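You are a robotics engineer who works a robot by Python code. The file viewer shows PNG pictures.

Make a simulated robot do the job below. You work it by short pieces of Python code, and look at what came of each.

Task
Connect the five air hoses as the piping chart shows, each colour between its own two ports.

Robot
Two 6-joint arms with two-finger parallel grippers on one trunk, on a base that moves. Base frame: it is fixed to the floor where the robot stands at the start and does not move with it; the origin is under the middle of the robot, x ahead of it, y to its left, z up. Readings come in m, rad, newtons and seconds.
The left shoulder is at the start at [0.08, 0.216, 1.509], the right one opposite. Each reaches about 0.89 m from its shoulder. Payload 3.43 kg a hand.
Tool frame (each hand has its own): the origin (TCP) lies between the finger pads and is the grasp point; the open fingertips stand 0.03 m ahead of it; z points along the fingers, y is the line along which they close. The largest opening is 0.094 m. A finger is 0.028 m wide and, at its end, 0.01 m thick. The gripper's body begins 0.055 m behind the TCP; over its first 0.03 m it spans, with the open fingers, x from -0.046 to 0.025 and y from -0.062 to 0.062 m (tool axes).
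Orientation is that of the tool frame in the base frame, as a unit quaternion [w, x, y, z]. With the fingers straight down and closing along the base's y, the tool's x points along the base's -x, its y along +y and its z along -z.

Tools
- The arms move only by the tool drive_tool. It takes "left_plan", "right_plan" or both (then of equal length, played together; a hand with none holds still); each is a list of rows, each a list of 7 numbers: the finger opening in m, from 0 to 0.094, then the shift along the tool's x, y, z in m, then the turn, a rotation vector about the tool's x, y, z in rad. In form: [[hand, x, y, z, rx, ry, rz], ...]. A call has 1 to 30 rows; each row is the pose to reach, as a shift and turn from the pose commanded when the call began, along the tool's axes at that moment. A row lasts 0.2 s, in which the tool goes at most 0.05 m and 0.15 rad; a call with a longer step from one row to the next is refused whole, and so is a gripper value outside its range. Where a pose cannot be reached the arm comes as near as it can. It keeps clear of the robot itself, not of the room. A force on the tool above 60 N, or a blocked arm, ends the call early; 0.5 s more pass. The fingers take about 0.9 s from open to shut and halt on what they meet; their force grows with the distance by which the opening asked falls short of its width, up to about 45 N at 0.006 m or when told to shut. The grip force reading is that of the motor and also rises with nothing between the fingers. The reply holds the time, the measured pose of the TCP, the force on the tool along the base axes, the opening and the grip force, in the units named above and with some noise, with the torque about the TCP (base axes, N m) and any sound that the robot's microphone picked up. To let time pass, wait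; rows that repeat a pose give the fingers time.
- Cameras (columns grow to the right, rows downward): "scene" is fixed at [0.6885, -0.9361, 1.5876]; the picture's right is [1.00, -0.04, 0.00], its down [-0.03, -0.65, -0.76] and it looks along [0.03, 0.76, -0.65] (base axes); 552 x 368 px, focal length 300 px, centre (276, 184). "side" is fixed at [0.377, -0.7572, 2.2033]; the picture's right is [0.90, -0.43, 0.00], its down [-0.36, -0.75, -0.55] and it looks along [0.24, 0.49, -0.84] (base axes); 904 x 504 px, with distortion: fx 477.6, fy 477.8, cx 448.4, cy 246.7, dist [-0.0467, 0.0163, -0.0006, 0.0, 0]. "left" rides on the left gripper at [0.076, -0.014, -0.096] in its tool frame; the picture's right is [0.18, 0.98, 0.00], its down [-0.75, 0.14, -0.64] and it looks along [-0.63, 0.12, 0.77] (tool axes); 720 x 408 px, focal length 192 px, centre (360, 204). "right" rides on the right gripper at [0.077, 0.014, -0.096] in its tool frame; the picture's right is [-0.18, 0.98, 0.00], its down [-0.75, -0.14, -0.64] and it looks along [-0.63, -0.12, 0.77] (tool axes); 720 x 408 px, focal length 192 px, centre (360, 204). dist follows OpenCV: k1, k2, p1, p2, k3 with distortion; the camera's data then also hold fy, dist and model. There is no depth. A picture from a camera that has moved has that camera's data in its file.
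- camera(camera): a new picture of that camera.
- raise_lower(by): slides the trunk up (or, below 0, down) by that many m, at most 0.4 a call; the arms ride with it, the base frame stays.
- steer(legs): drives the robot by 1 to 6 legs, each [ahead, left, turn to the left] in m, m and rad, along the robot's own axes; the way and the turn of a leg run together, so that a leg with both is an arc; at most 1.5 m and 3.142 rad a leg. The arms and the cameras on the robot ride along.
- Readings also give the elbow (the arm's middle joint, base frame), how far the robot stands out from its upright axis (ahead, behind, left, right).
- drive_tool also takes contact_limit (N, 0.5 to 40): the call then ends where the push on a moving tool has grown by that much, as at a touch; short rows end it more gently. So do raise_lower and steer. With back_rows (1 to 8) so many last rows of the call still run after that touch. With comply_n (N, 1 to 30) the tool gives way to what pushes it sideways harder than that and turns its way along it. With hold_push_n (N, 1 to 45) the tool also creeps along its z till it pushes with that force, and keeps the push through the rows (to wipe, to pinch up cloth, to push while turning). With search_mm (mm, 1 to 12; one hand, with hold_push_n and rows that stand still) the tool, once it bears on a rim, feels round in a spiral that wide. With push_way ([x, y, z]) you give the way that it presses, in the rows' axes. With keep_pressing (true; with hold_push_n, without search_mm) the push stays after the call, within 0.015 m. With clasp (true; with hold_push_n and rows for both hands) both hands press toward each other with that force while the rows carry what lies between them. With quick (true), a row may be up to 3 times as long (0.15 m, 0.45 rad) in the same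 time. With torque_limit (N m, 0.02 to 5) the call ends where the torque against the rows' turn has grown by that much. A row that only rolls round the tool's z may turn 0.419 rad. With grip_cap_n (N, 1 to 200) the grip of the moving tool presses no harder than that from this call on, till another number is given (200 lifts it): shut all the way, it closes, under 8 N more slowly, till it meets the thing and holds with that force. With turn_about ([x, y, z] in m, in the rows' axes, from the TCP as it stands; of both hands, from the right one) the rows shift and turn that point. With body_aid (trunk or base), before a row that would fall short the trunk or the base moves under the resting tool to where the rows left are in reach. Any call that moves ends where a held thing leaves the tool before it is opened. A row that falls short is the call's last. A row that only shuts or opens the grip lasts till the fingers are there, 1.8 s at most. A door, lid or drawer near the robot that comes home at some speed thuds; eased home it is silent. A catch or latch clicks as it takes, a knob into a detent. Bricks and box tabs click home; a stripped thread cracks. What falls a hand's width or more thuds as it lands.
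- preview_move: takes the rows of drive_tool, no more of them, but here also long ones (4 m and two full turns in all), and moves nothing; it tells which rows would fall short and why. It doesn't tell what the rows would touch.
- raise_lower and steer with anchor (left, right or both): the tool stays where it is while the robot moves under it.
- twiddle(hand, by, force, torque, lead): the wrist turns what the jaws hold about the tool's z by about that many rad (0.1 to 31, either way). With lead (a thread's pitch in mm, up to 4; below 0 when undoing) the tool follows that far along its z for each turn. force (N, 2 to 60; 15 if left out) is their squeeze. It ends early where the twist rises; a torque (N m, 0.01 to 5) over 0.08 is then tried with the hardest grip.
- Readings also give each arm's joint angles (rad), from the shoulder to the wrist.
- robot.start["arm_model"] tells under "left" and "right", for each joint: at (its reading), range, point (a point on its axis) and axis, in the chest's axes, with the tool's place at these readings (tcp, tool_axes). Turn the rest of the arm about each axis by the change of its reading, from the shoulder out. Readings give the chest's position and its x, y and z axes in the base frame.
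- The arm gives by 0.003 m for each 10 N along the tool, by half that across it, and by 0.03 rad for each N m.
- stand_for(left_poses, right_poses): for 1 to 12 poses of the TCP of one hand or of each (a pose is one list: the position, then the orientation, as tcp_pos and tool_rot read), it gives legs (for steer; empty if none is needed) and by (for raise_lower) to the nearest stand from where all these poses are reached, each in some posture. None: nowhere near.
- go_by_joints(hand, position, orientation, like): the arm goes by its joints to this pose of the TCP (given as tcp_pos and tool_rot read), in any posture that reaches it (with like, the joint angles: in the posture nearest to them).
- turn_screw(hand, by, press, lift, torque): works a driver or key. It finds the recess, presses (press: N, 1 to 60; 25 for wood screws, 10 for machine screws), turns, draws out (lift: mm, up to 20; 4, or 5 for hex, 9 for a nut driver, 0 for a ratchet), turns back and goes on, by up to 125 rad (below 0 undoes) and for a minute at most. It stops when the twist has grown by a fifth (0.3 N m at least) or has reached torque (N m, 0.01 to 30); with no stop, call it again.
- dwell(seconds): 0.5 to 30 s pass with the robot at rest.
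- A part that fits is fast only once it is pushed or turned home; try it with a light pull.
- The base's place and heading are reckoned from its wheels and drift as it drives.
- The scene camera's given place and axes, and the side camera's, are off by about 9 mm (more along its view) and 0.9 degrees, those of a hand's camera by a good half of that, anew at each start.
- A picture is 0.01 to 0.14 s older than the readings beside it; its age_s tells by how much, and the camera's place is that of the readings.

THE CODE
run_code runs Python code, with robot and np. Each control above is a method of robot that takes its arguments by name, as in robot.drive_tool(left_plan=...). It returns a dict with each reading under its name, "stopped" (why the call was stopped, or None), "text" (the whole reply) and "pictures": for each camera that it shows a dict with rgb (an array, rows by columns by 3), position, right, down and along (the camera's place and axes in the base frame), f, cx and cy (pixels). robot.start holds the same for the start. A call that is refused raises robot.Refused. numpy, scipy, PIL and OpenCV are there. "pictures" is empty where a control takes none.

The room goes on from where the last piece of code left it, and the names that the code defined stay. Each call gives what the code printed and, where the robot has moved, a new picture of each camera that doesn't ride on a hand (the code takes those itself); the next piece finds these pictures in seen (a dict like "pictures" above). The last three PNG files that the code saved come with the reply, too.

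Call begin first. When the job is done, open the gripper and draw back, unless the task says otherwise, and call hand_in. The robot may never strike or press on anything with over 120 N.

Request:
begin()

```text
The code runs in /workdir/runs/start0.
clock: 0.0
left_tcp_pos: [0.6015, 0.2497, 1.112]
left_tool_rot: [0.001, 0.001, 1.0, -0.001]
left_ft_force: [0.7, 0.8, -0.5]
left_ft_torque: [-0.02, 0.02, -0.01]
left_finger_gap: 0.094
left_grip_force: 0.1
left_joint angles: [0.066, 0.541, 0.0, 1.464, 0.0, -2.005, -0.066]
left_elbow: [0.2971, 0.2307, 1.2152]
right_tcp_pos: [0.4179, -0.1945, 1.0]
right_tool_rot: [0.001, 0.0, 1.0, 0.0]
right_ft_force: [-0.3, -0.3, 0.7]
right_ft_torque: [0.02, -0.01, -0.03]
right_finger_gap: 0.0941
right_grip_force: 0.0
right_joint angles: [-0.063, -0.035, 0.0, 1.911, 0.0, -1.874, 0.063]
right_elbow: [0.1053, -0.2145, 1.1447]
trunk travel left (down, up): [-0.84, 0.0]
robot x, y, heading: [0.0009, -0.0022, -0.001]
stands out: [0.647, 0.332, 0.312, 0.304]
chest position: [0.0006, 0.0009, 1.5077]
chest axes: [[1.0, 0.0, -0.0002], [0.0, 1.0, 0.0], [0.0002, 0.0, 1.0]]
at 0 s; pictures: scene, side
```

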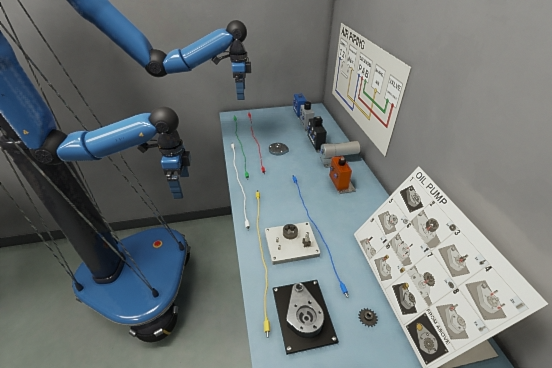

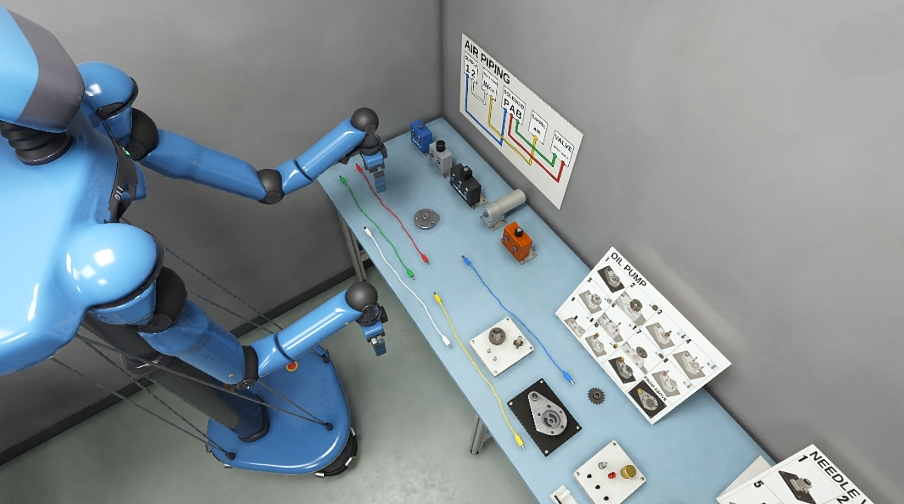

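```python
from PIL import Image
import cv2, json
print(robot.start.keys())
print(robot.start['arm_model'])
def save(p,name,sc=1,crop=None):
    im=Image.fromarray(p['rgb'] if isinstance(p,dict) else p)
    if crop: im=im.crop(crop)
    if sc!=1: im=im.resize((int(im.width*sc),int(im.height*sc)),Image.LANCZOS)
    im.save(name)
r=robot.camera(camera='left'); print(r['text']); L=r['pictures']['left']
print({k:v for k,v in L.items() if k!='rgb'})
r=robot.camera(camera='right'); R=r['pictures']['right']
save(L,'l.png',2);save(R,'r.png',2)
save(robot.start['pictures']['side'],'s.png',4,(320,20,620,300))
```

```text
dict_keys(['stopped', 'text', 'clock', 'left_tcp_pos', 'left_tool_rot', 'left_ft_force', 'left_ft_torque', 'left_finger_gap', 'left_grip_force', 'left_joint angles', 'left_elbow', 'right_tcp_pos', 'right_tool_rot', 'right_ft_force', 'right_ft_torque', 'right_finger_gap', 'right_grip_force', 'right_joint angles', 'right_elbow', 'trunk travel left (down, up)', 'robot x, y, heading', 'stands out', 'chest position', 'chest axes', 'pictures', 'arm_model'])
{'left': {'at': [0.06615, 0.54053, 0.0, 1.46468, 0.0, -2.00521, -0.06615], 'range': [[-1.8675, 1.8675], [-1.15192, 2.16421], [0.0, 0.0], [0.03491, 2.56563], [-2.86234, 2.86234], [-2.00713, 2.00713], [-3.00197, 3.00197]], 'point': [[0.0796, 0.2156, 0.1021], [0.0797, 0.2156, 0.0002], [0.1355, 0.2193, -0.093], [0.2975, 0.23, -0.2914], [0.405, 0.2372, -0.2822], [0.6005, 0.2501, -0.1913], [0.6005, 0.2501, -0.2613]], 'axis': [[-0.0002, 0.0, 1.0], [0.0661, -0.9978, 0.0], [0.0, 0.0, 0.0], [0.0661, -0.9978, 0.0], [-0.905, -0.06, -0.4211], [0.0661, -0.9978, 0.0], [-0.0002, -0.0001, 1.0]], 'slides': [False, False, False, False, False, False, False], 'tcp': [0.6005, 0.2501, -0.3963], 'tool_axes': [[-1.0, 0.0, -0.0002], [0.0, 1.0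, 0.0001], [0.0002, 0.0001, -1.0]]}, 'right': {'at': [-0.06318, -0.03526, 0.0, 1.91061, -0.00017, -1.87518, 0.06266], 'range': [[-1.8675, 1.8675], [-1.15192, 2.16421], [0.0, 0.0], [0.03491, 2.56563], [-2.86234, 2.86234], [-2.00713, 2.00713], [-3.00197, 3.00197]], 'point': [[0.0796, -0.2156, 0.1021], [0.0797, -0.2156, 0.0002], [0.0759, -0.2159, -0.1084], [0.1039, -0.2141, -0.3633], [0.2117, -0.2073, -0.3681], [0.4173, -0.1943, -0.3033], [0.4173, -0.1943, -0.3733]], 'axis': [[0.0002, 0.0, -1.0], [0.0631, -0.998, 0.0], [0.0, 0.0, 0.0], [0.0631, -0.998, 0.0], [0.952, 0.0602, 0.3], [0.063, -0.998, 0.0002], [0.0004, -0.0002, -1.0]], 'slides': [False, False, False, False, False, False, False], 'tcp': [0.4174, -0.1943, -0.5083], 'tool_axes': [[-1.0, -0.0005, -0.0004], [-0.0005, 1.0, -0.0002], [0.0004, -0.0002, -1.0]]}}
taken
{'position': array([0.526 , 0.236 , 1.2072]), 'right': array([-1.830e-01,  9.831e-01,  8.000e-04]), 'down': array([0.7529, 0.1396, 0.6431]), 'along': array([ 0.6321,  0.1182, -0.7658]), 'f': 191.5, 'cx': 360.0, 'cy': 204.0, 'age_s': 0.019}
at 0 s; pictures: l.png, r.png, s.png
```

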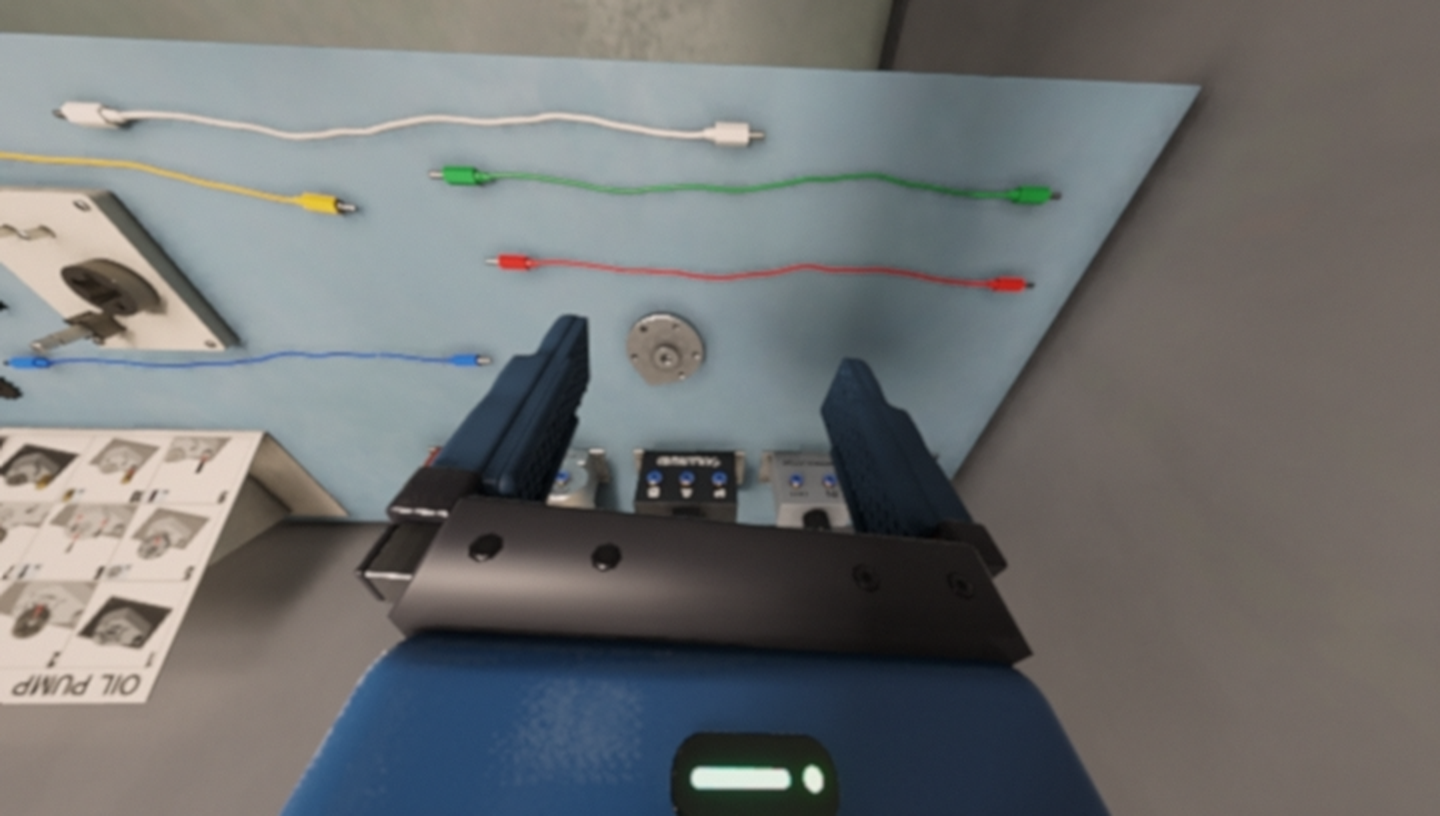

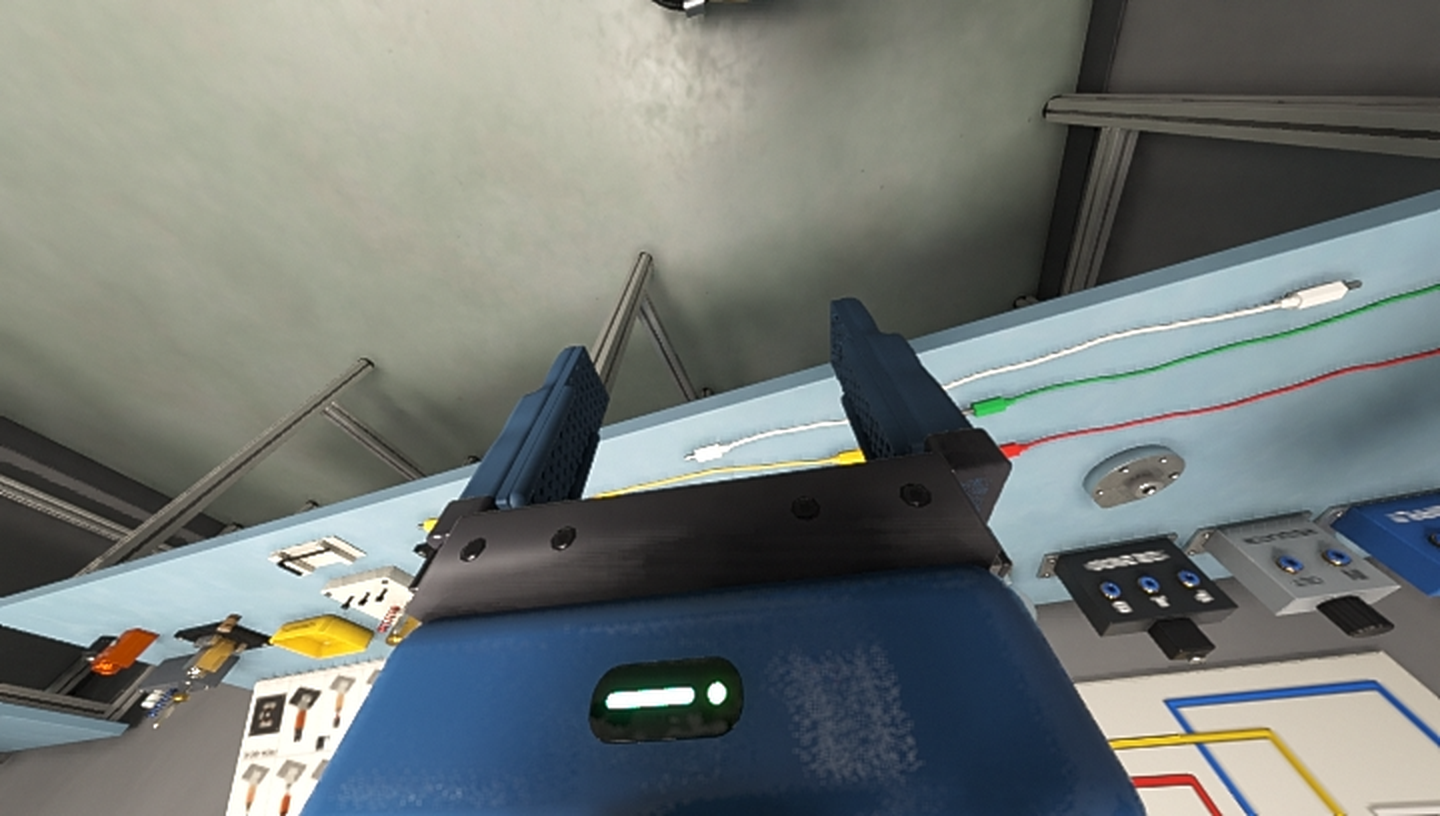

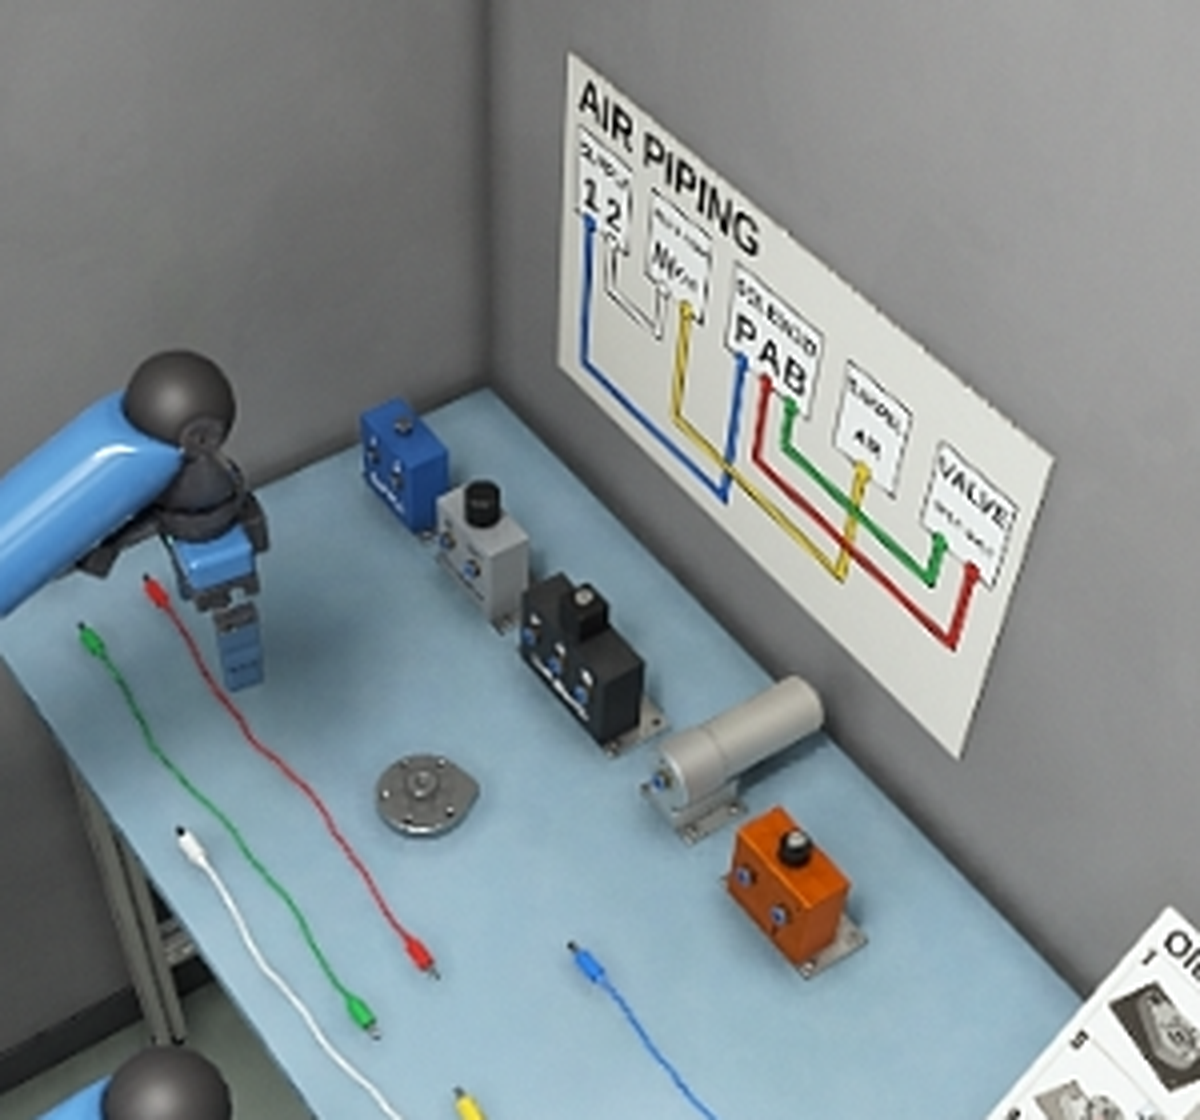

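```python
from scipy.spatial.transform import Rotation as Rot
from scipy.optimize import least_squares
np.set_printoptions(precision=4,suppress=True,linewidth=160)
def q2R(q): return Rot.from_quat([q[1],q[2],q[3],q[0]]).as_matrix()
def R2q(R):
    q=Rot.from_matrix(R).as_quat(); return [float(q[3]),float(q[0]),float(q[1]),float(q[2])]
def ray(p,u,v):
    fy=p.get('fy',p['f'])
    x=(u-p['cx'])/p['f']; y=(v-p['cy'])/fy
    if 'dist' in p and p['dist'] is not None:
        K=np.array([[p['f'],0,p['cx']],[0,fy,p['cy']],[0,0,1.]])
        x,y=cv2.undistortPoints(np.array([[[u,v]]],float),K,np.array(p['dist'],float))[0,0]
    d=x*np.array(p['right'])+y*np.array(p['down'])+np.array(p['along'])
    return np.array(p['position']),d/np.linalg.norm(d)
def proj(p,X):
    d=np.array(X)-np.array(p['position'])
    x=d@p['right']/(d@p['along']); y=d@p['down']/(d@p['along'])
    if 'dist' in p and p['dist'] is not None:
        k=p['dist']; r2=x*x+y*y; s=1+k[0]*r2+k[1]*r2*r2
        x,y=x*s+2*k[2]*x*y+k[3]*(r2+2*x*x),y*s+k[2]*(r2+2*y*y)+2*k[3]*x*y
    return np.array([p['cx']+p['f']*x,p['cy']+p.get('fy',p['f'])*y])
def onz(p,u,v,z):
    o,d=ray(p,u,v); return o+d*(z-o[2])/d[2]
def tri(obs):
    A=np.zeros((3,3));b=np.zeros(3)
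    for p,u,v in obs:
        o,d=ray(p,u,v);M=np.eye(3)-np.outer(d,d);A+=M;b+=M@o
    X=np.linalg.solve(A,b)
    return X,[np.round(proj(p,X)-[u,v],1) for p,u,v in obs]
S=robot.start['pictures']['side'];C=robot.start['pictures']['scene']
print({k:v for k,v in S.items() if k!='rgb'})
def s4(u,v): return (S,320+u/4,20+v/4)
def l2(u,v): return (L,u/2,v/2)
def r2(u,v): return (R,u/2,v/2)
print('red R',tri([s4(420,952),l2(514,262),(C,263,170)]))
print('red L',tri([s4(155,592),l2(1008,285),(C,249,115)]))
print('green R',tri([s4(360,1012),l2(462,176),r2(990,406)]))
print('green L',tri([s4(93,643),l2(1032,195)]))
print('white L',tri([s4(191,848),l2(730,133),r2(1322,294)]))
print('blue L',tri([s4(588,965),l2(465,360)]))
print('P',tri([s4(530,637),l2(719,479),r2(1188,579)]))
print('A',tri([s4(555,665),l2(686,479),r2(1149,585)]))
print('B',tri([s4(581,694),l2(654,479),r2(1110,591)]))
print('IN',tri([s4(447,540),l2(828,482),r2(1336,557)]))
print('OUT',tri([s4(472,568),l2(796,482),r2(1288,565)]))
```

```text
{'position': array([ 0.377 , -0.7572,  2.2033]), 'right': array([ 0.9005, -0.4348,  0.    ]), 'down': array([-0.3639, -0.7538, -0.5472]), 'along': array([ 0.2379,  0.4928, -0.837 ]), 'f': 477.6, 'cx': 448.4, 'cy': 246.7, 'fy': 477.8, 'dist': array([-0.0467,  0.0163, -0.0006,  0.    ,  0.    ]), 'model': 'radial', 'age_s': 0.045}
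red R (array([0.6845, 0.0556, 0.8167]), [array([ 1.1, -1.3]), array([-1.7, -6.5]), array([ 1.5, -0.5])])
red L (array([0.6168, 0.5503, 0.8152]), [array([-0.5, -1.4]), array([-2.3, -6.3]), array([ 1.6, -1. ])])
green R (array([0.6174, 0.0249, 0.8163]), [array([ 1.6, -1.9]), array([-0.5, -6.3]), array([-2. ,  0.9])])
green L (array([0.5567, 0.6367, 0.6724]), [array([-0., -0.]), array([-0.1,  0. ])])
white L (array([0.5473, 0.2488, 0.8116]), [array([ 1. , -1.8]), array([ 0., -5.]), array([-4.2,  0.2])])
blue L (array([ 0.8127, -0.0171,  0.8211]), [array([ 2.1, -2.8]), array([-1.7, -5.1])])
P (array([0.9073, 0.3008, 0.8708]), [array([ 0.7, -3.3]), array([-1.9, -5.3]), array([0.4, 1.4])])
A (array([0.9126, 0.2586, 0.8725]), [array([ 0.8, -3.2]), array([-1.6, -5.5]), array([0.3, 1.6])])
B (array([0.9191, 0.2171, 0.8731]), [array([ 1. , -3.3]), array([-1.6, -5.6]), array([0.5, 1.4])])
IN (array([0.8879, 0.4451, 0.8696]), [array([ 0.3, -2.8]), array([-2. , -5.4]), array([1.2, 2.4])])
OUT (array([0.8951, 0.402 , 0.8701]), [array([ 0.5, -3. ]), array([-2.3, -5.4]), array([1.5, 1.9])])
at 0 s; pictures: none, as the robot has not moved
```

```python
print(r.keys())
st=dict(robot.start)
def upd(r):
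    for k,v in r.items():
        if k not in('pictures',): st[k]=v
    return r
def pose(h): return np.array(st[h+'_tcp_pos'],float),q2R(st[h+'_tool_rot'])
grip={'left':0.094,'right':0.094}
def Rz(a): return Rot.from_euler('z',a,degrees=True).as_matrix()
def Ry(a): return Rot.from_euler('y',a,degrees=True).as_matrix()
def Rx(a): return Rot.from_euler('x',a,degrees=True).as_matrix()
R0=np.diag([-1.,1,-1])
def ori(yaw=0,tilt=0,roll=0):
    # tilt>0: fingers lean forward (along the heading yaw)
    return Rz(yaw)@Rx(roll)@Ry(-tilt)@R0
def mkrows(h,wps,step=0.04,astep=0.13,g=None,base=None):
    p0,Rb=base if base is not None else pose(h)
    g=grip[h] if g is None else g
    rows=[];pa,Ra=p0,Rb
    for pb,Rn in wps:
        pb=np.array(pb,float); Rn=Ra if Rn is None else Rn
        rv=Rot.from_matrix(Ra.T@Rn).as_rotvec()
        n=max(1,int(np.ceil(max(np.linalg.norm(pb-pa)/step,np.linalg.norm(rv)/astep))))
        for i in range(1,n+1):
            t=i/n; p=pa+(pb-pa)*t; Rr=Ra@Rot.from_rotvec(rv*t).as_matrix()
            rows.append((p,Rr))
        pa,Ra=pb,Rn
    return rows
def rel(rows,base,g):
    p0,Rb=base
    return [[float(g)]+[float(x) for x in Rb.T@(p-p0)]+[float(x) for x in Rot.from_matrix(Rb.T@Rr).as_rotvec()] for p,Rr in rows]
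def brief(h):
    p,Rr=pose(h)
    print(h,'p',p,'z',Rr[:,2],'F',st[h+'_ft_force'],'gap',st[h+'_finger_gap'],'gf',st[h+'_grip_force'],'q',st[h+'_joint angles'])
def extra(r):
    keys=('clock','left_','right_','trunk travel','robot x','stands out','chest ')
    t=[l for l in r['text'].split('\n') if not l.startswith(keys)]
    return ' | '.join(t)
def preview(h,wps):
    rows=[(np.array(p,float),Rr) for p,Rr in wps]
    r=robot.preview_move(**{h+'_plan':rel(rows,pose(h),grip[h])}); return r['text']
print(preview('right',[([0.55,-0.05,1.15],ori(30,60))]))
print(preview('left',[([0.65,0.25,1.15],ori(0,65))]))
for nm,(u,v) in dict(corner=(600,43),edge=(10,17),back=(475,240)).items(): print(nm,onz(L,u,v,0.81))
print(onz(S,443,117,0.81),onz(S,318,181,0.81),onz(S,540,503,0.81))
```

```text
dict_keys(['stopped', 'text', 'taken', 'pictures'])
every row is in reach
every row is in reach
corner [0.4559 0.6111 0.81  ]
edge [ 0.5919 -0.2807  0.81  ]
back [0.9351 0.6889 0.81  ]
[1.0387 0.6663 0.81  ] [0.4525 0.553  0.81  ] [ 0.6409 -0.76    0.81  ]
at 0 s; pictures: scene, side
```

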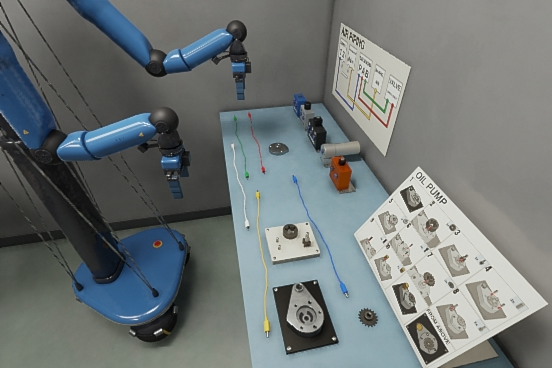

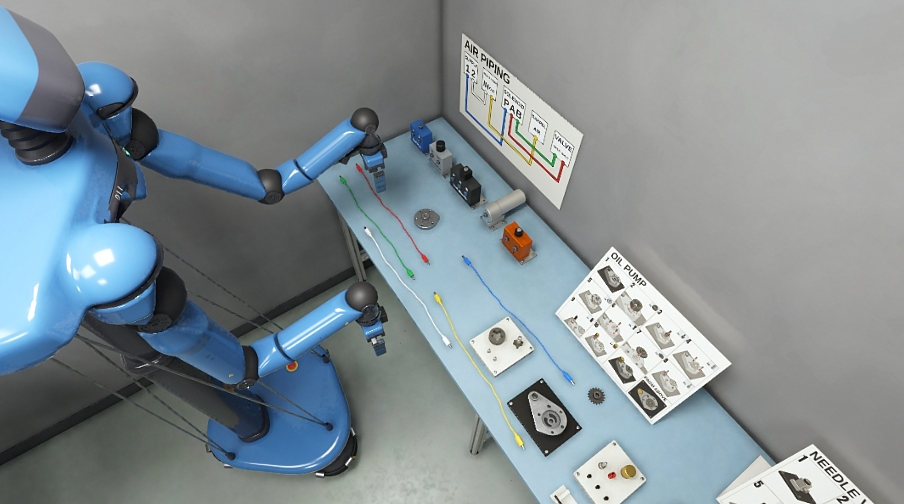

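```python
def go(h,wps,step=0.04,astep=0.13,g=None,quiet=False,**kw):
    if g is not None: grip[h]=g
    base=pose(h); rows=mkrows(h,wps,step,astep,base=base)
    while rows:
        ch,rows=rows[:30],rows[30:]
        r=upd(robot.drive_tool(**{h+'_plan':rel(ch,base,grip[h])},**kw))
        e=extra(r)
        if r['stopped'] or not quiet: print('stopped:',r['stopped'],'|',e)
        if r['stopped']: break
        base=ch[-1]
    if not quiet: brief(h)
    return r
shots=[]
def shot(cam,name=None,sc=2,crop=None,rot=True):
    p=robot.camera(camera=cam)['pictures'][cam]
    p['cam']=cam
    if cam in('left','right'): p['tcp']=pose(cam)
    shots.append(p); p['id']=len(shots)-1
    if name: save(p,name,sc,crop)
    return p
r=go('left',[([0.76,0.28,1.15],ori(8,70))])
print(r['text'])
p=shot('left')
Image.fromarray(p['rgb'][::-1,::-1]).resize((1440,816),Image.LANCZOS).save('l.png')
```

```text
stopped: None | left joints allow a turn about the tool's z of: [3.142, -2.793]
left p [0.7595 0.282  1.1495] z [ 0.9292  0.1328 -0.3449] F [0.2, -0.1, 0.2] gap 0.094 gf 0.1 q [0.079, 0.389, 0.0, 1.4, -0.112, -0.576, 0.117]
clock: 2.6
left_tcp_pos: [0.7595, 0.282, 1.1495]
left_tool_rot: [0.571, -0.059, 0.818, 0.04]
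left_ft_force: [0.2, -0.1, 0.2]
left_ft_torque: [-0.03, 0.01, 0.02]
left_finger_gap: 0.094
left_grip_force: 0.1
left_joint angles: [0.079, 0.389, 0.0, 1.4, -0.112, -0.576, 0.117]
left_elbow: [0.2504, 0.2275, 1.188]
right_tcp_pos: [0.418, -0.1945, 0.9997]
right_tool_rot: [0.001, 0.0, 1.0, 0.0]
right_ft_force: [-0.3, 0.2, 0.1]
right_ft_torque: [0.02, -0.03, -0.01]
right_finger_gap: 0.0941
right_grip_force: 0.1
right_joint angles: [-0.063, -0.035, 0.0, 1.909, 0.0, -1.874, 0.063]
right_elbow: [0.1053, -0.2145, 1.1447]
left joints allow a turn about the tool's z of: [3.142, -2.793]
trunk travel left (down, up): [-0.84, 0.0]
robot x, y, heading: [0.0009, -0.0022, -0.001]
stands out: [0.8, 0.332, 0.344, 0.304]
chest position: [0.0005, 0.0009, 1.5077]
chest axes: [[1.0, 0.0, -0.0002], [0.0, 1.0, 0.0], [0.0002, 0.0, 1.0]]
at 3 s; pictures: scene, side, l.png
```

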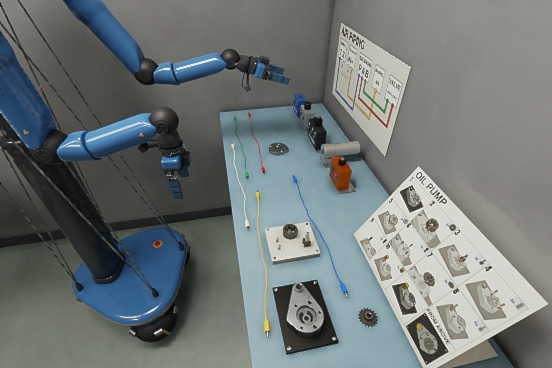

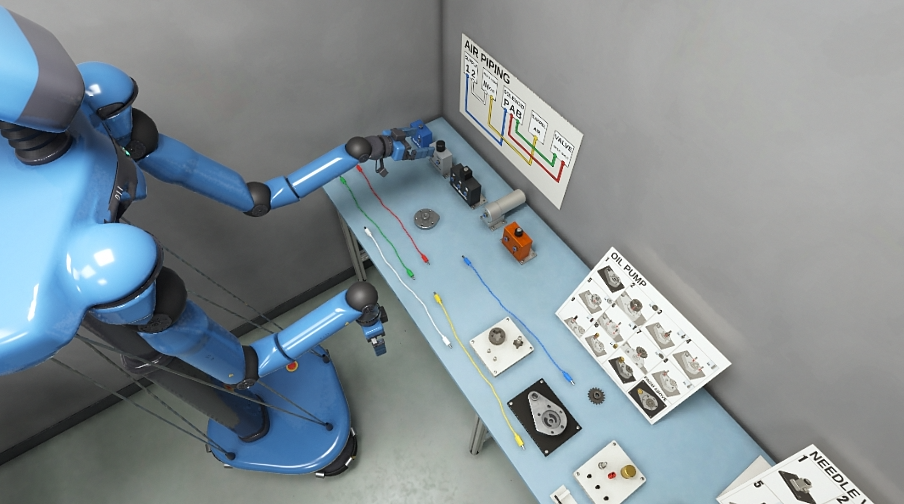

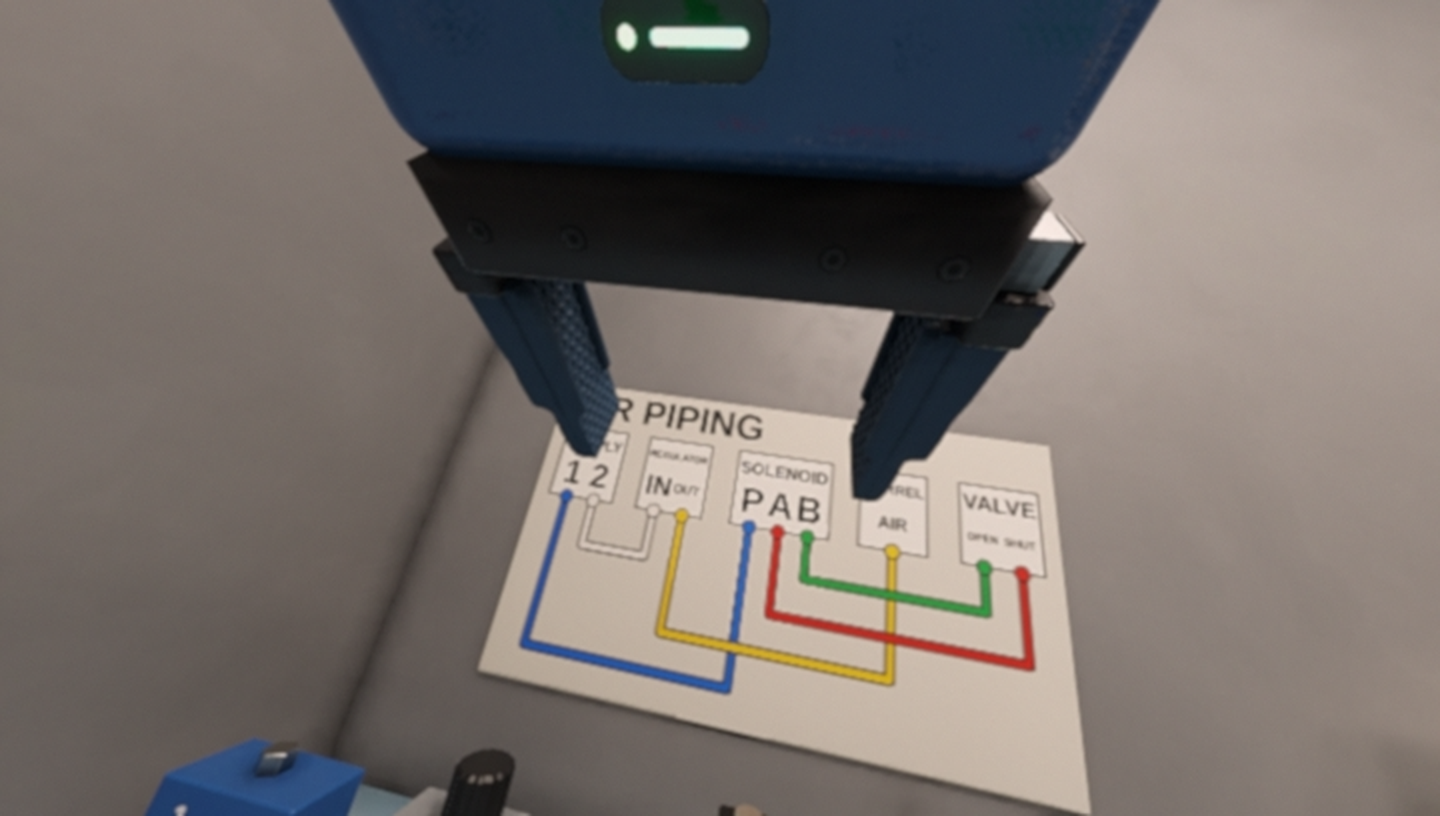

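```python
AM=robot.start['arm_model']
def fk(h,q):
    m=AM[h];T=np.eye(4);pts=[]
    for i in range(7):
        a=np.array(m['axis'][i]);pt=np.array(m['point'][i])
        pts.append(T[:3,:3]@pt+T[:3,3])
        if np.linalg.norm(a)<.5: continue
        Rr=Rot.from_rotvec(a/np.linalg.norm(a)*(q[i]-m['at'][i])).as_matrix()
        E=np.eye(4);E[:3,:3]=Rr;E[:3,3]=pt-Rr@pt;T=T@E
    return T[:3,:3]@np.array(m['tcp'])+T[:3,3],T[:3,:3]@np.array(m['tool_axes']).T,pts
def chest(): return np.array(st['chest position']),np.array(st['chest axes']).T
def ik(h,p,Rr,q0=None,ch=None):
    c,Rc=ch if ch is not None else chest()
    pl=Rc.T@(np.array(p)-c);Rl=Rc.T@Rr
    q0=np.array(st[h+'_joint angles'] if q0 is None else q0,float);idx=[0,1,3,4,5,6]
    rg=np.array(AM[h]['range'])[idx]
    def f(x):
        q=np.zeros(7);q[idx]=x;a,b,_=fk(h,q)
        return np.r_[a-pl,0.2*Rot.from_matrix(b.T@Rl).as_rotvec()]
    s=least_squares(f,np.clip(q0[idx],rg[:,0]+1e-3,rg[:,1]-1e-3),bounds=(rg[:,0],rg[:,1]))
    q=np.zeros(7);q[idx]=s.x
    return q,np.linalg.norm(s.fun)
a,b,_=fk('left',st['left_joint angles']);c,Rc=chest();print(c+Rc@a,pose('left')[0])
def go2(wl,wr,step=0.04,astep=0.13,gl=None,gr=None,quiet=False,**kw):
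    if gl is not None: grip['left']=gl
    if gr is not None: grip['right']=gr
    bl,br=pose('left'),pose('right'); RL=[];RR=[];cl,cr=bl,br
    for (pl,Rl),(pr,Rr) in zip(wl,wr):
        Rl=cl[1] if Rl is None else Rl; Rr=cr[1] if Rr is None else Rr
        n=max(len(mkrows('left',[(pl,Rl)],step,astep,base=cl)),len(mkrows('right',[(pr,Rr)],step,astep,base=cr)))
        for (pa,Ra),(pb,Rn),out in ((cl,(np.array(pl,float),Rl),RL),(cr,(np.array(pr,float),Rr),RR)):
            rv=Rot.from_matrix(Ra.T@Rn).as_rotvec()
            for i in range(1,n+1): out.append((pa+(pb-pa)*i/n,Ra@Rot.from_rotvec(rv*i/n).as_matrix()))
        cl,cr=RL[-1],RR[-1]
    while RL:
        a,RL=RL[:30],RL[30:];b,RR=RR[:30],RR[30:]
        r=upd(robot.drive_tool(left_plan=rel(a,bl,grip['left']),right_plan=rel(b,br,grip['right']),**kw))
        if r['stopped'] or not quiet: print('stopped:',r['stopped'],'|',extra(r))
        if r['stopped']: break
        bl,br=a[-1],b[-1]
    if not quiet: brief('left');brief('right')
    return r
r=go2([([0.47,0.216,1.10],ori(0,20))],[([0.47,-0.216,1.10],ori(0,20))])
r=upd(robot.steer(legs=[[0,0,np.radians(8)],[0.24,0.08,0]]));print(r['text'])
```

```text
[0.7587 0.2827 1.148 ] [0.7595 0.282  1.1495]
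stopped: None | left joints allow a turn about the tool's z of: [2.967, -2.967] | right joints allow a turn about the tool's z of: [2.967, -2.967]
left p [0.4688 0.2167 1.1001] z [ 0.3448  0.0016 -0.9387] F [-0.4, -0.5, 0.2] gap 0.094 gf 0.1 q [0.003, -0.007, 0.0, 2.171, -0.003, -1.812, -0.003]
right p [ 0.4698 -0.2165  1.1007] z [ 0.3408  0.0023 -0.9401] F [-0.3, -0.8, 0.6] gap 0.0941 gf 0.1 q [0.003, -0.003, 0.0, 2.168, 0.002, -1.817, -0.003]
clock: 8.1
left_tcp_pos: [0.663, 0.389, 1.1003]
left_tool_rot: [0.173, -0.067, 0.983, 0.014]
left_ft_force: [0.2, 0.0, 0.2]
left_ft_torque: [-0.02, 0.0, 0.03]
left_finger_gap: 0.094
left_grip_force: 0.0
left_joint angles: [0.005, -0.005, 0.0, 2.169, -0.002, -1.813, -0.005]
left_elbow: [0.3136, 0.3396, 1.1473]
right_tcp_pos: [0.7202, -0.0405, 1.0999]
right_tool_rot: [0.172, -0.067, 0.983, 0.011]
right_ft_force: [0.3, 0.3, 0.1]
right_ft_torque: [0.0, -0.03, 0.0]
right_finger_gap: 0.0941
right_grip_force: 0.1
right_joint angles: [0.002, -0.003, 0.0, 2.166, 0.002, -1.815, -0.003]
right_elbow: [0.3673, -0.089, 1.1447]
trunk travel left (down, up): [-0.84, 0.0]
robot x, y, heading: [0.2258, 0.1132, 0.135]
stands out: [0.492, 0.4, 0.38, 0.366]
chest position: [0.2263, 0.1098, 1.5084]
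chest axes: [[0.9908, 0.1352, 0.0009], [-0.1352, 0.9908, 0.0003], [-0.0009, -0.0004, 1.0]]
at 8 s; pictures: scene, side
```

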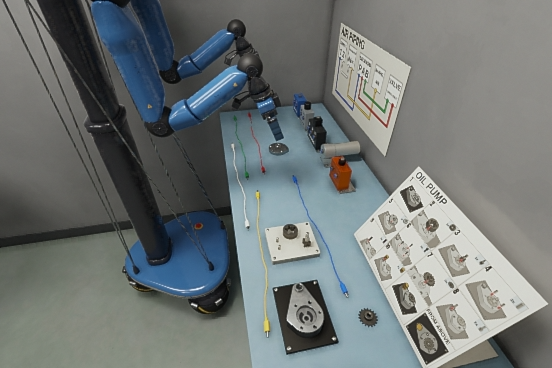

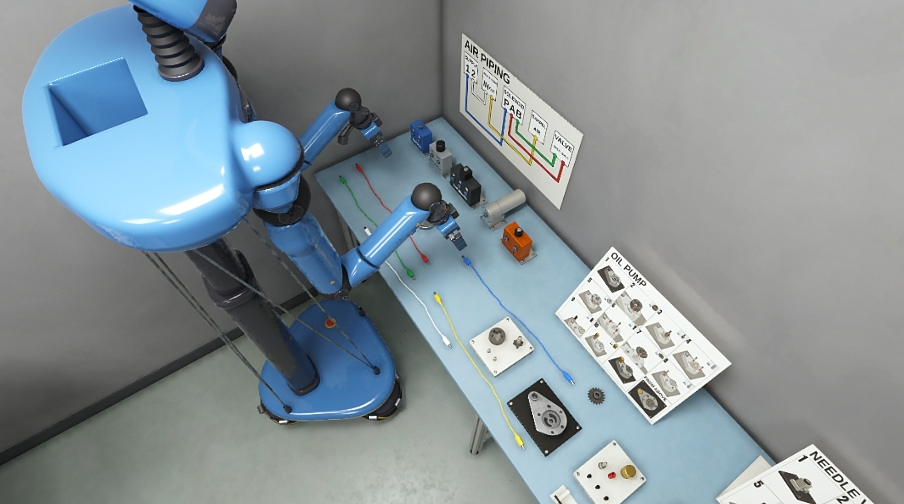

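```python
TY=8.0
def W(u,v,z): return Rz(TY)@np.array([u,v,z],float)
def U(p): return Rz(-TY)@np.array(p,float)
def O(yaw=0,tilt=0,roll=0): return ori(yaw+TY,tilt,roll)
def show(p,name,sc=2,crop=None):
    # upright view; crop in raw pixel coordinates
    im=p['rgb']
    if crop: im=im[crop[1]:crop[3],crop[0]:crop[2]]
    im=Image.fromarray(im[::-1,::-1]); im.resize((int(im.width*sc),int(im.height*sc)),Image.BICUBIC).save(name)
r=upd(robot.raise_lower(by=-0.08))
r=go2([(W(0.86,0.36,1.01),O(0,45))],[(W(0.86,-0.06,1.01),O(0,45))])
pl=shot('left');pr=shot('right');show(pl,'l.png');show(pr,'r.png');print(pl['id'],pr['id'],st['chest position'])
```

```text
stopped: None | left joints allow a turn about the tool's z of: [2.793, -3.142] | right joints allow a turn about the tool's z of: [2.793, -3.142]
left p [0.8013 0.4766 1.008 ] z [ 0.699   0.0971 -0.7085] F [-0.3, 0.2, -0.2] gap 0.094 gf 0.1 q [0.175, 0.147, 0.0, 1.787, 0.133, -1.162, -0.171]
right p [0.8577 0.0612 1.0091] z [ 0.6955  0.1005 -0.7115] F [-0.3, 0.4, 0.4] gap 0.0941 gf 0.0 q [-0.201, 0.152, 0.0, 1.787, -0.148, -1.173, 0.195]
1 2 [0.2276, 0.1108, 1.4296]
at 11 s; pictures: scene, side, l.png, r.png
```

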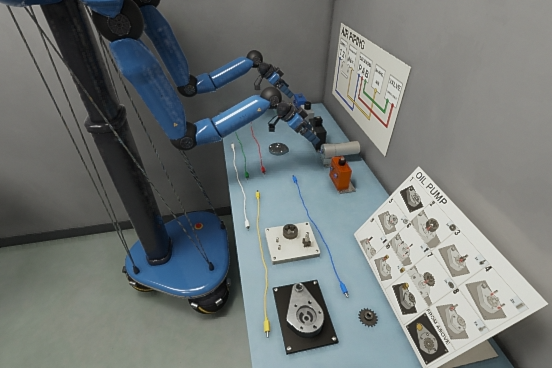

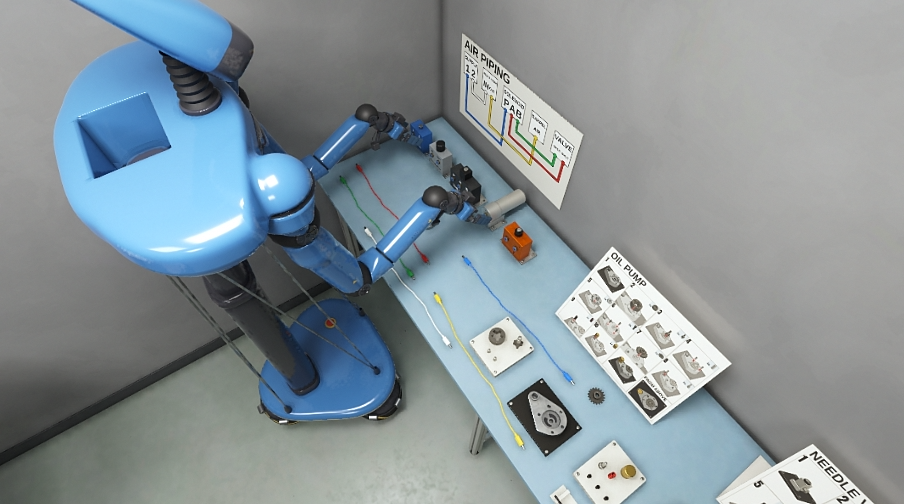

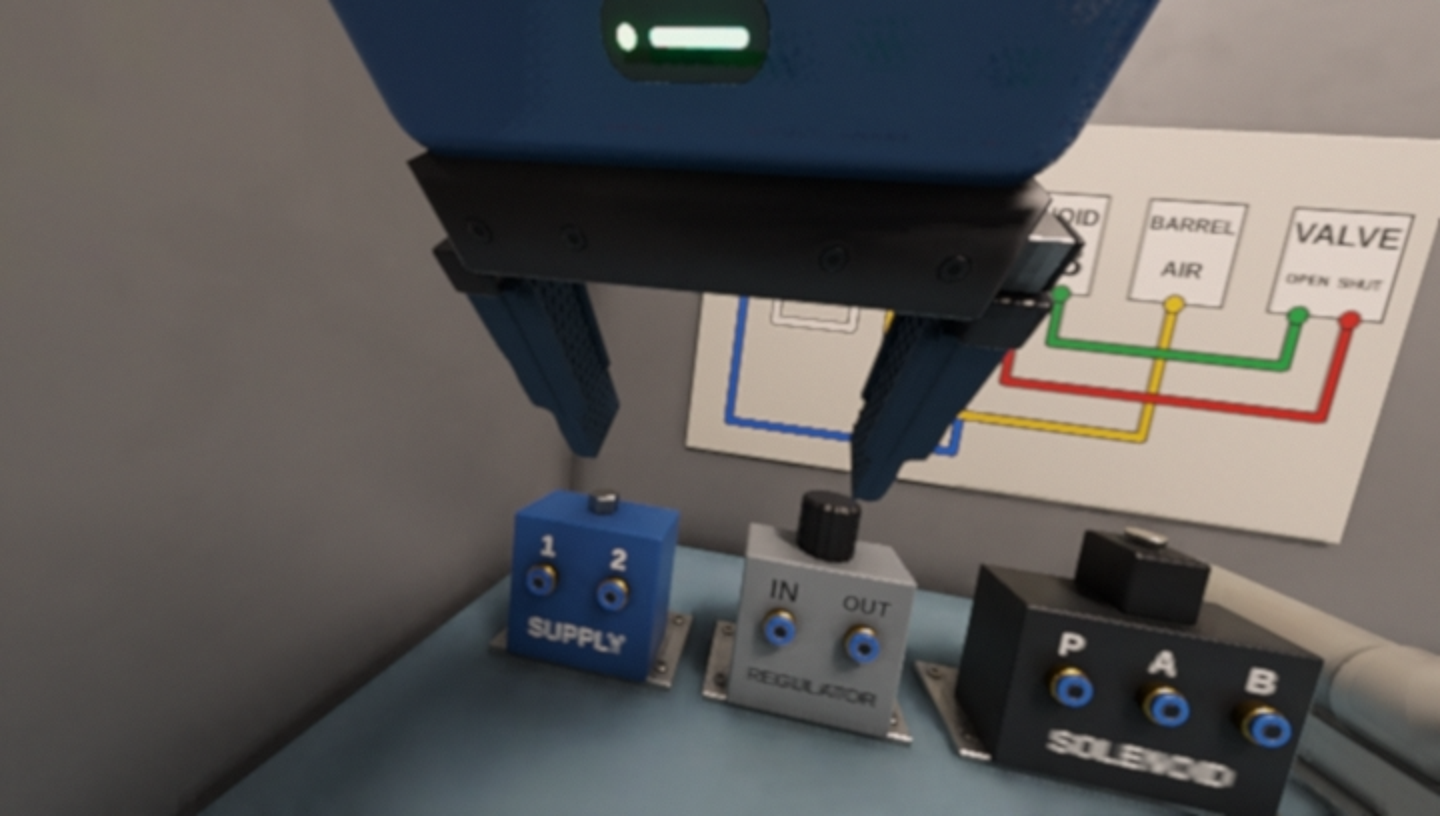

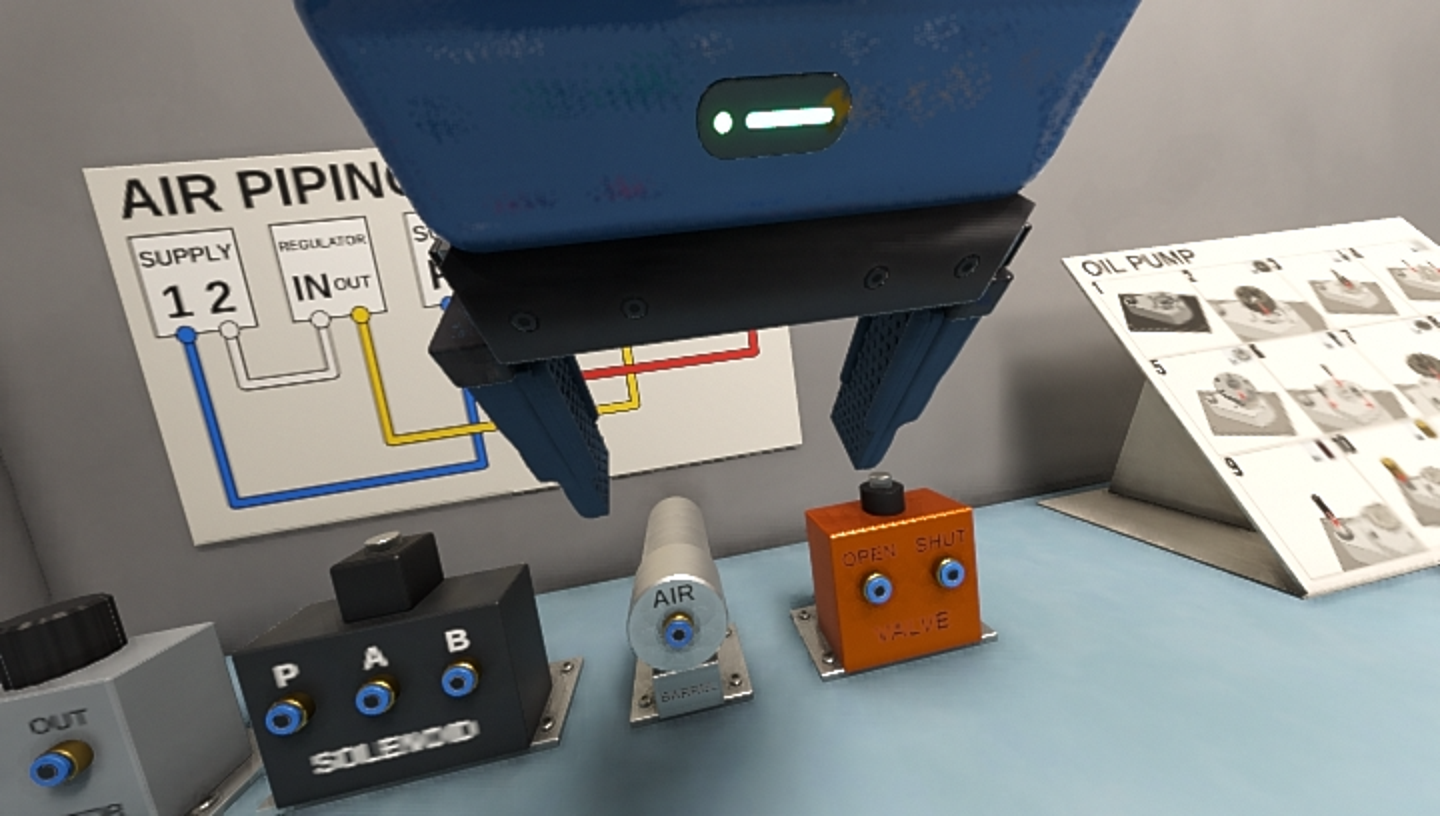

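```python
views=[
 ((0.84,0.38,0.97,0,30,0),(0.84,-0.10,0.97,0,30,0)),
 ((0.87,0.25,0.96,0,55,0),(0.87,-0.10,0.96,0,55,0)),
 ((0.86,0.36,0.97,30,45,0),(0.86,0.02,0.97,30,45,0)),
 ((0.86,0.28,0.97,-30,45,0),(0.86,-0.14,0.97,-30,45,0)),
 ((0.84,0.18,0.98,-20,40,25),(0.84,-0.18,0.98,-10,40,25)),
 ((0.84,0.40,0.98,10,40,-25),(0.84,0.06,0.98,10,40,-25)),
 ((0.76,0.36,0.98,0,15,0),(0.76,0.04,0.98,0,15,0)),
 ((0.85,0.40,0.93,0,35,0),(0.85,0.10,0.93,0,35,0)),
 ((0.85,0.16,0.93,0,35,0),(0.85,-0.15,0.93,0,35,0)),
]
cal=[pl['id'],pr['id']]
for a,b in views:
    for h,x in(('left',a),('right',b)):
        q,e=ik(h,W(*x[:3]),O(*x[3:]));print(h,q,round(e,4))
```

```text
left [ 0.2093  0.2104  0.      1.6793  0.1041 -1.3764 -0.1988] 0.0
right [-0.0944  0.1955  0.      1.6992 -0.0459 -1.3732  0.0875] 0.0
left [-0.1093  0.0734  0.      1.6339 -0.1353 -0.7551  0.1639] 0.0
right [-0.1027  0.0766  0.      1.6298 -0.1183 -0.7523  0.1436] 0.0
left [-0.0101  0.1635  0.      1.6385 -0.4124 -1.1273  0.5845] 0.0
right [-0.207   0.1923  0.      1.6003  0.2602 -1.0483 -0.3625] 0.0
left [ 0.1462  0.1751  0.      1.6232  0.4924 -1.1787 -0.7093] 0.0
right [-0.1721  0.1845  0.      1.6107 -0.5076 -1.188   0.7348] 0.0
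left [-0.3336  0.1148  0.      1.7238 -0.3598 -1.1156 -0.1363] 0.0
right [ 0.2155  0.0986  0.      1.7436  0.3985 -1.1391  0.0817] 0.0
left [ 0.3804  0.1459  0.      1.6843  0.5003 -1.1943 -0.0725] 0.0
right [-0.5691  0.2654  0.      1.5234 -0.6091 -1.2559  0.2613] 0.0
left [ 0.1752  0.1427  0.      1.8678  0.0449 -1.7522 -0.1575] 0.0
right [-0.4345  0.234   0.      1.7452 -0.1096 -1.7394  0.3992] 0.0
left [ 0.2579  0.1917  0.      1.5479  0.1587 -1.1488 -0.275 ] 0.0
right [-0.5268  0.3428  0.      1.3346 -0.3187 -1.1517  0.5748] 0.0
left [-0.3096  0.2128  0.      1.5196 -0.1948 -1.152   0.3396] 0.0
right [ 0.0254  0.1588  0.      1.5909  0.0187 -1.1392 -0.0317] 0.0
at 11 s; pictures: none, as the robot has not moved
```

```python
for a,b in views:
    r=go2([(W(*a[:3]),O(*a[3:]))],[(W(*b[:3]),O(*b[3:]))],quiet=True)
    if r['stopped']: break
    upd(robot.dwell(seconds=0.5))
    cal+= [shot('left')['id'],shot('right')['id']]
    print(U(pose('left')[0]),U(pose('right')[0]),st['chest position'])
def sheet(ids,name,cols=3,sc=0.75):
    w,h=int(720*sc),int(408*sc); im=Image.new('RGB',(w*cols,h*((len(ids)+cols-1)//cols)))
    for k,i in enumerate(ids): im.paste(Image.fromarray(shots[i]['rgb'][::-1,::-1]).resize((w,h)),((k%cols)*w,(k//cols)*h))
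    im.save(name)
sheet(cal[2::2],'l.png');sheet(cal[3::2],'r.png')
for i in cal[:8]:
    p=shots[i];t,Rr=p['tcp'];print(p['cam'],Rr.T@(p['position']-t),Rr.T@p['along'],Rr.T@p['right'])
```

```text
[0.8397 0.3794 0.9711] [ 0.8408 -0.1021  0.9706] [0.2273, 0.1108, 1.4299]
[0.8693 0.2514 0.96  ] [ 0.8692 -0.1012  0.9594] [0.2271, 0.1107, 1.4299]
[0.8609 0.36   0.969 ] [0.8623 0.0227 0.973 ] [0.2273, 0.1111, 1.4299]
[0.8625 0.2794 0.9703] [ 0.8591 -0.1421  0.9665] [0.2275, 0.1104, 1.4289]
[0.8376 0.1791 0.9803] [ 0.8411 -0.1804  0.9812] [0.2278, 0.1107, 1.429]
[0.8402 0.4032 0.9797] [0.8399 0.0626 0.9791] [0.2281, 0.1102, 1.4296]
[0.7599 0.3578 0.9799] [0.7588 0.0388 0.9831] [0.2283, 0.1098, 1.4299]
[0.8509 0.4008 0.9305] [0.8492 0.1019 0.9285] [0.2288, 0.1093, 1.4288]
[0.8493 0.1584 0.9276] [ 0.8523 -0.1504  0.9284] [0.2289, 0.1102, 1.4281]
left [ 0.0747 -0.0136 -0.0974] [-0.631   0.1166  0.767 ] [0.1822 0.9832 0.0005]
right [ 0.0752  0.0139 -0.0974] [-0.6318 -0.1213  0.7657] [-0.1853  0.9827  0.0027]
left [ 0.0759 -0.0135 -0.0967] [-0.6299  0.1201  0.7674] [ 0.1845  0.9828 -0.0024]
right [ 0.079   0.0159 -0.0961] [-0.6314 -0.1181  0.7664] [-0.1828  0.9832  0.0009]
left [ 0.0762 -0.0132 -0.0956] [-0.6315  0.1171  0.7665] [0.1854 0.9827 0.0027]
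right [ 0.0772  0.0161 -0.0958] [-0.6303 -0.1179  0.7673] [-0.1839  0.9829 -0.0001]
left [ 0.0755 -0.0142 -0.0954] [-0.6317  0.1172  0.7662] [0.1828 0.9831 0.0003]
right [ 0.0784  0.0137 -0.0961] [-0.6304 -0.1184  0.7672] [-0.1839  0.983   0.0005]
at 30 s; pictures: scene, side, l.png, r.png
```

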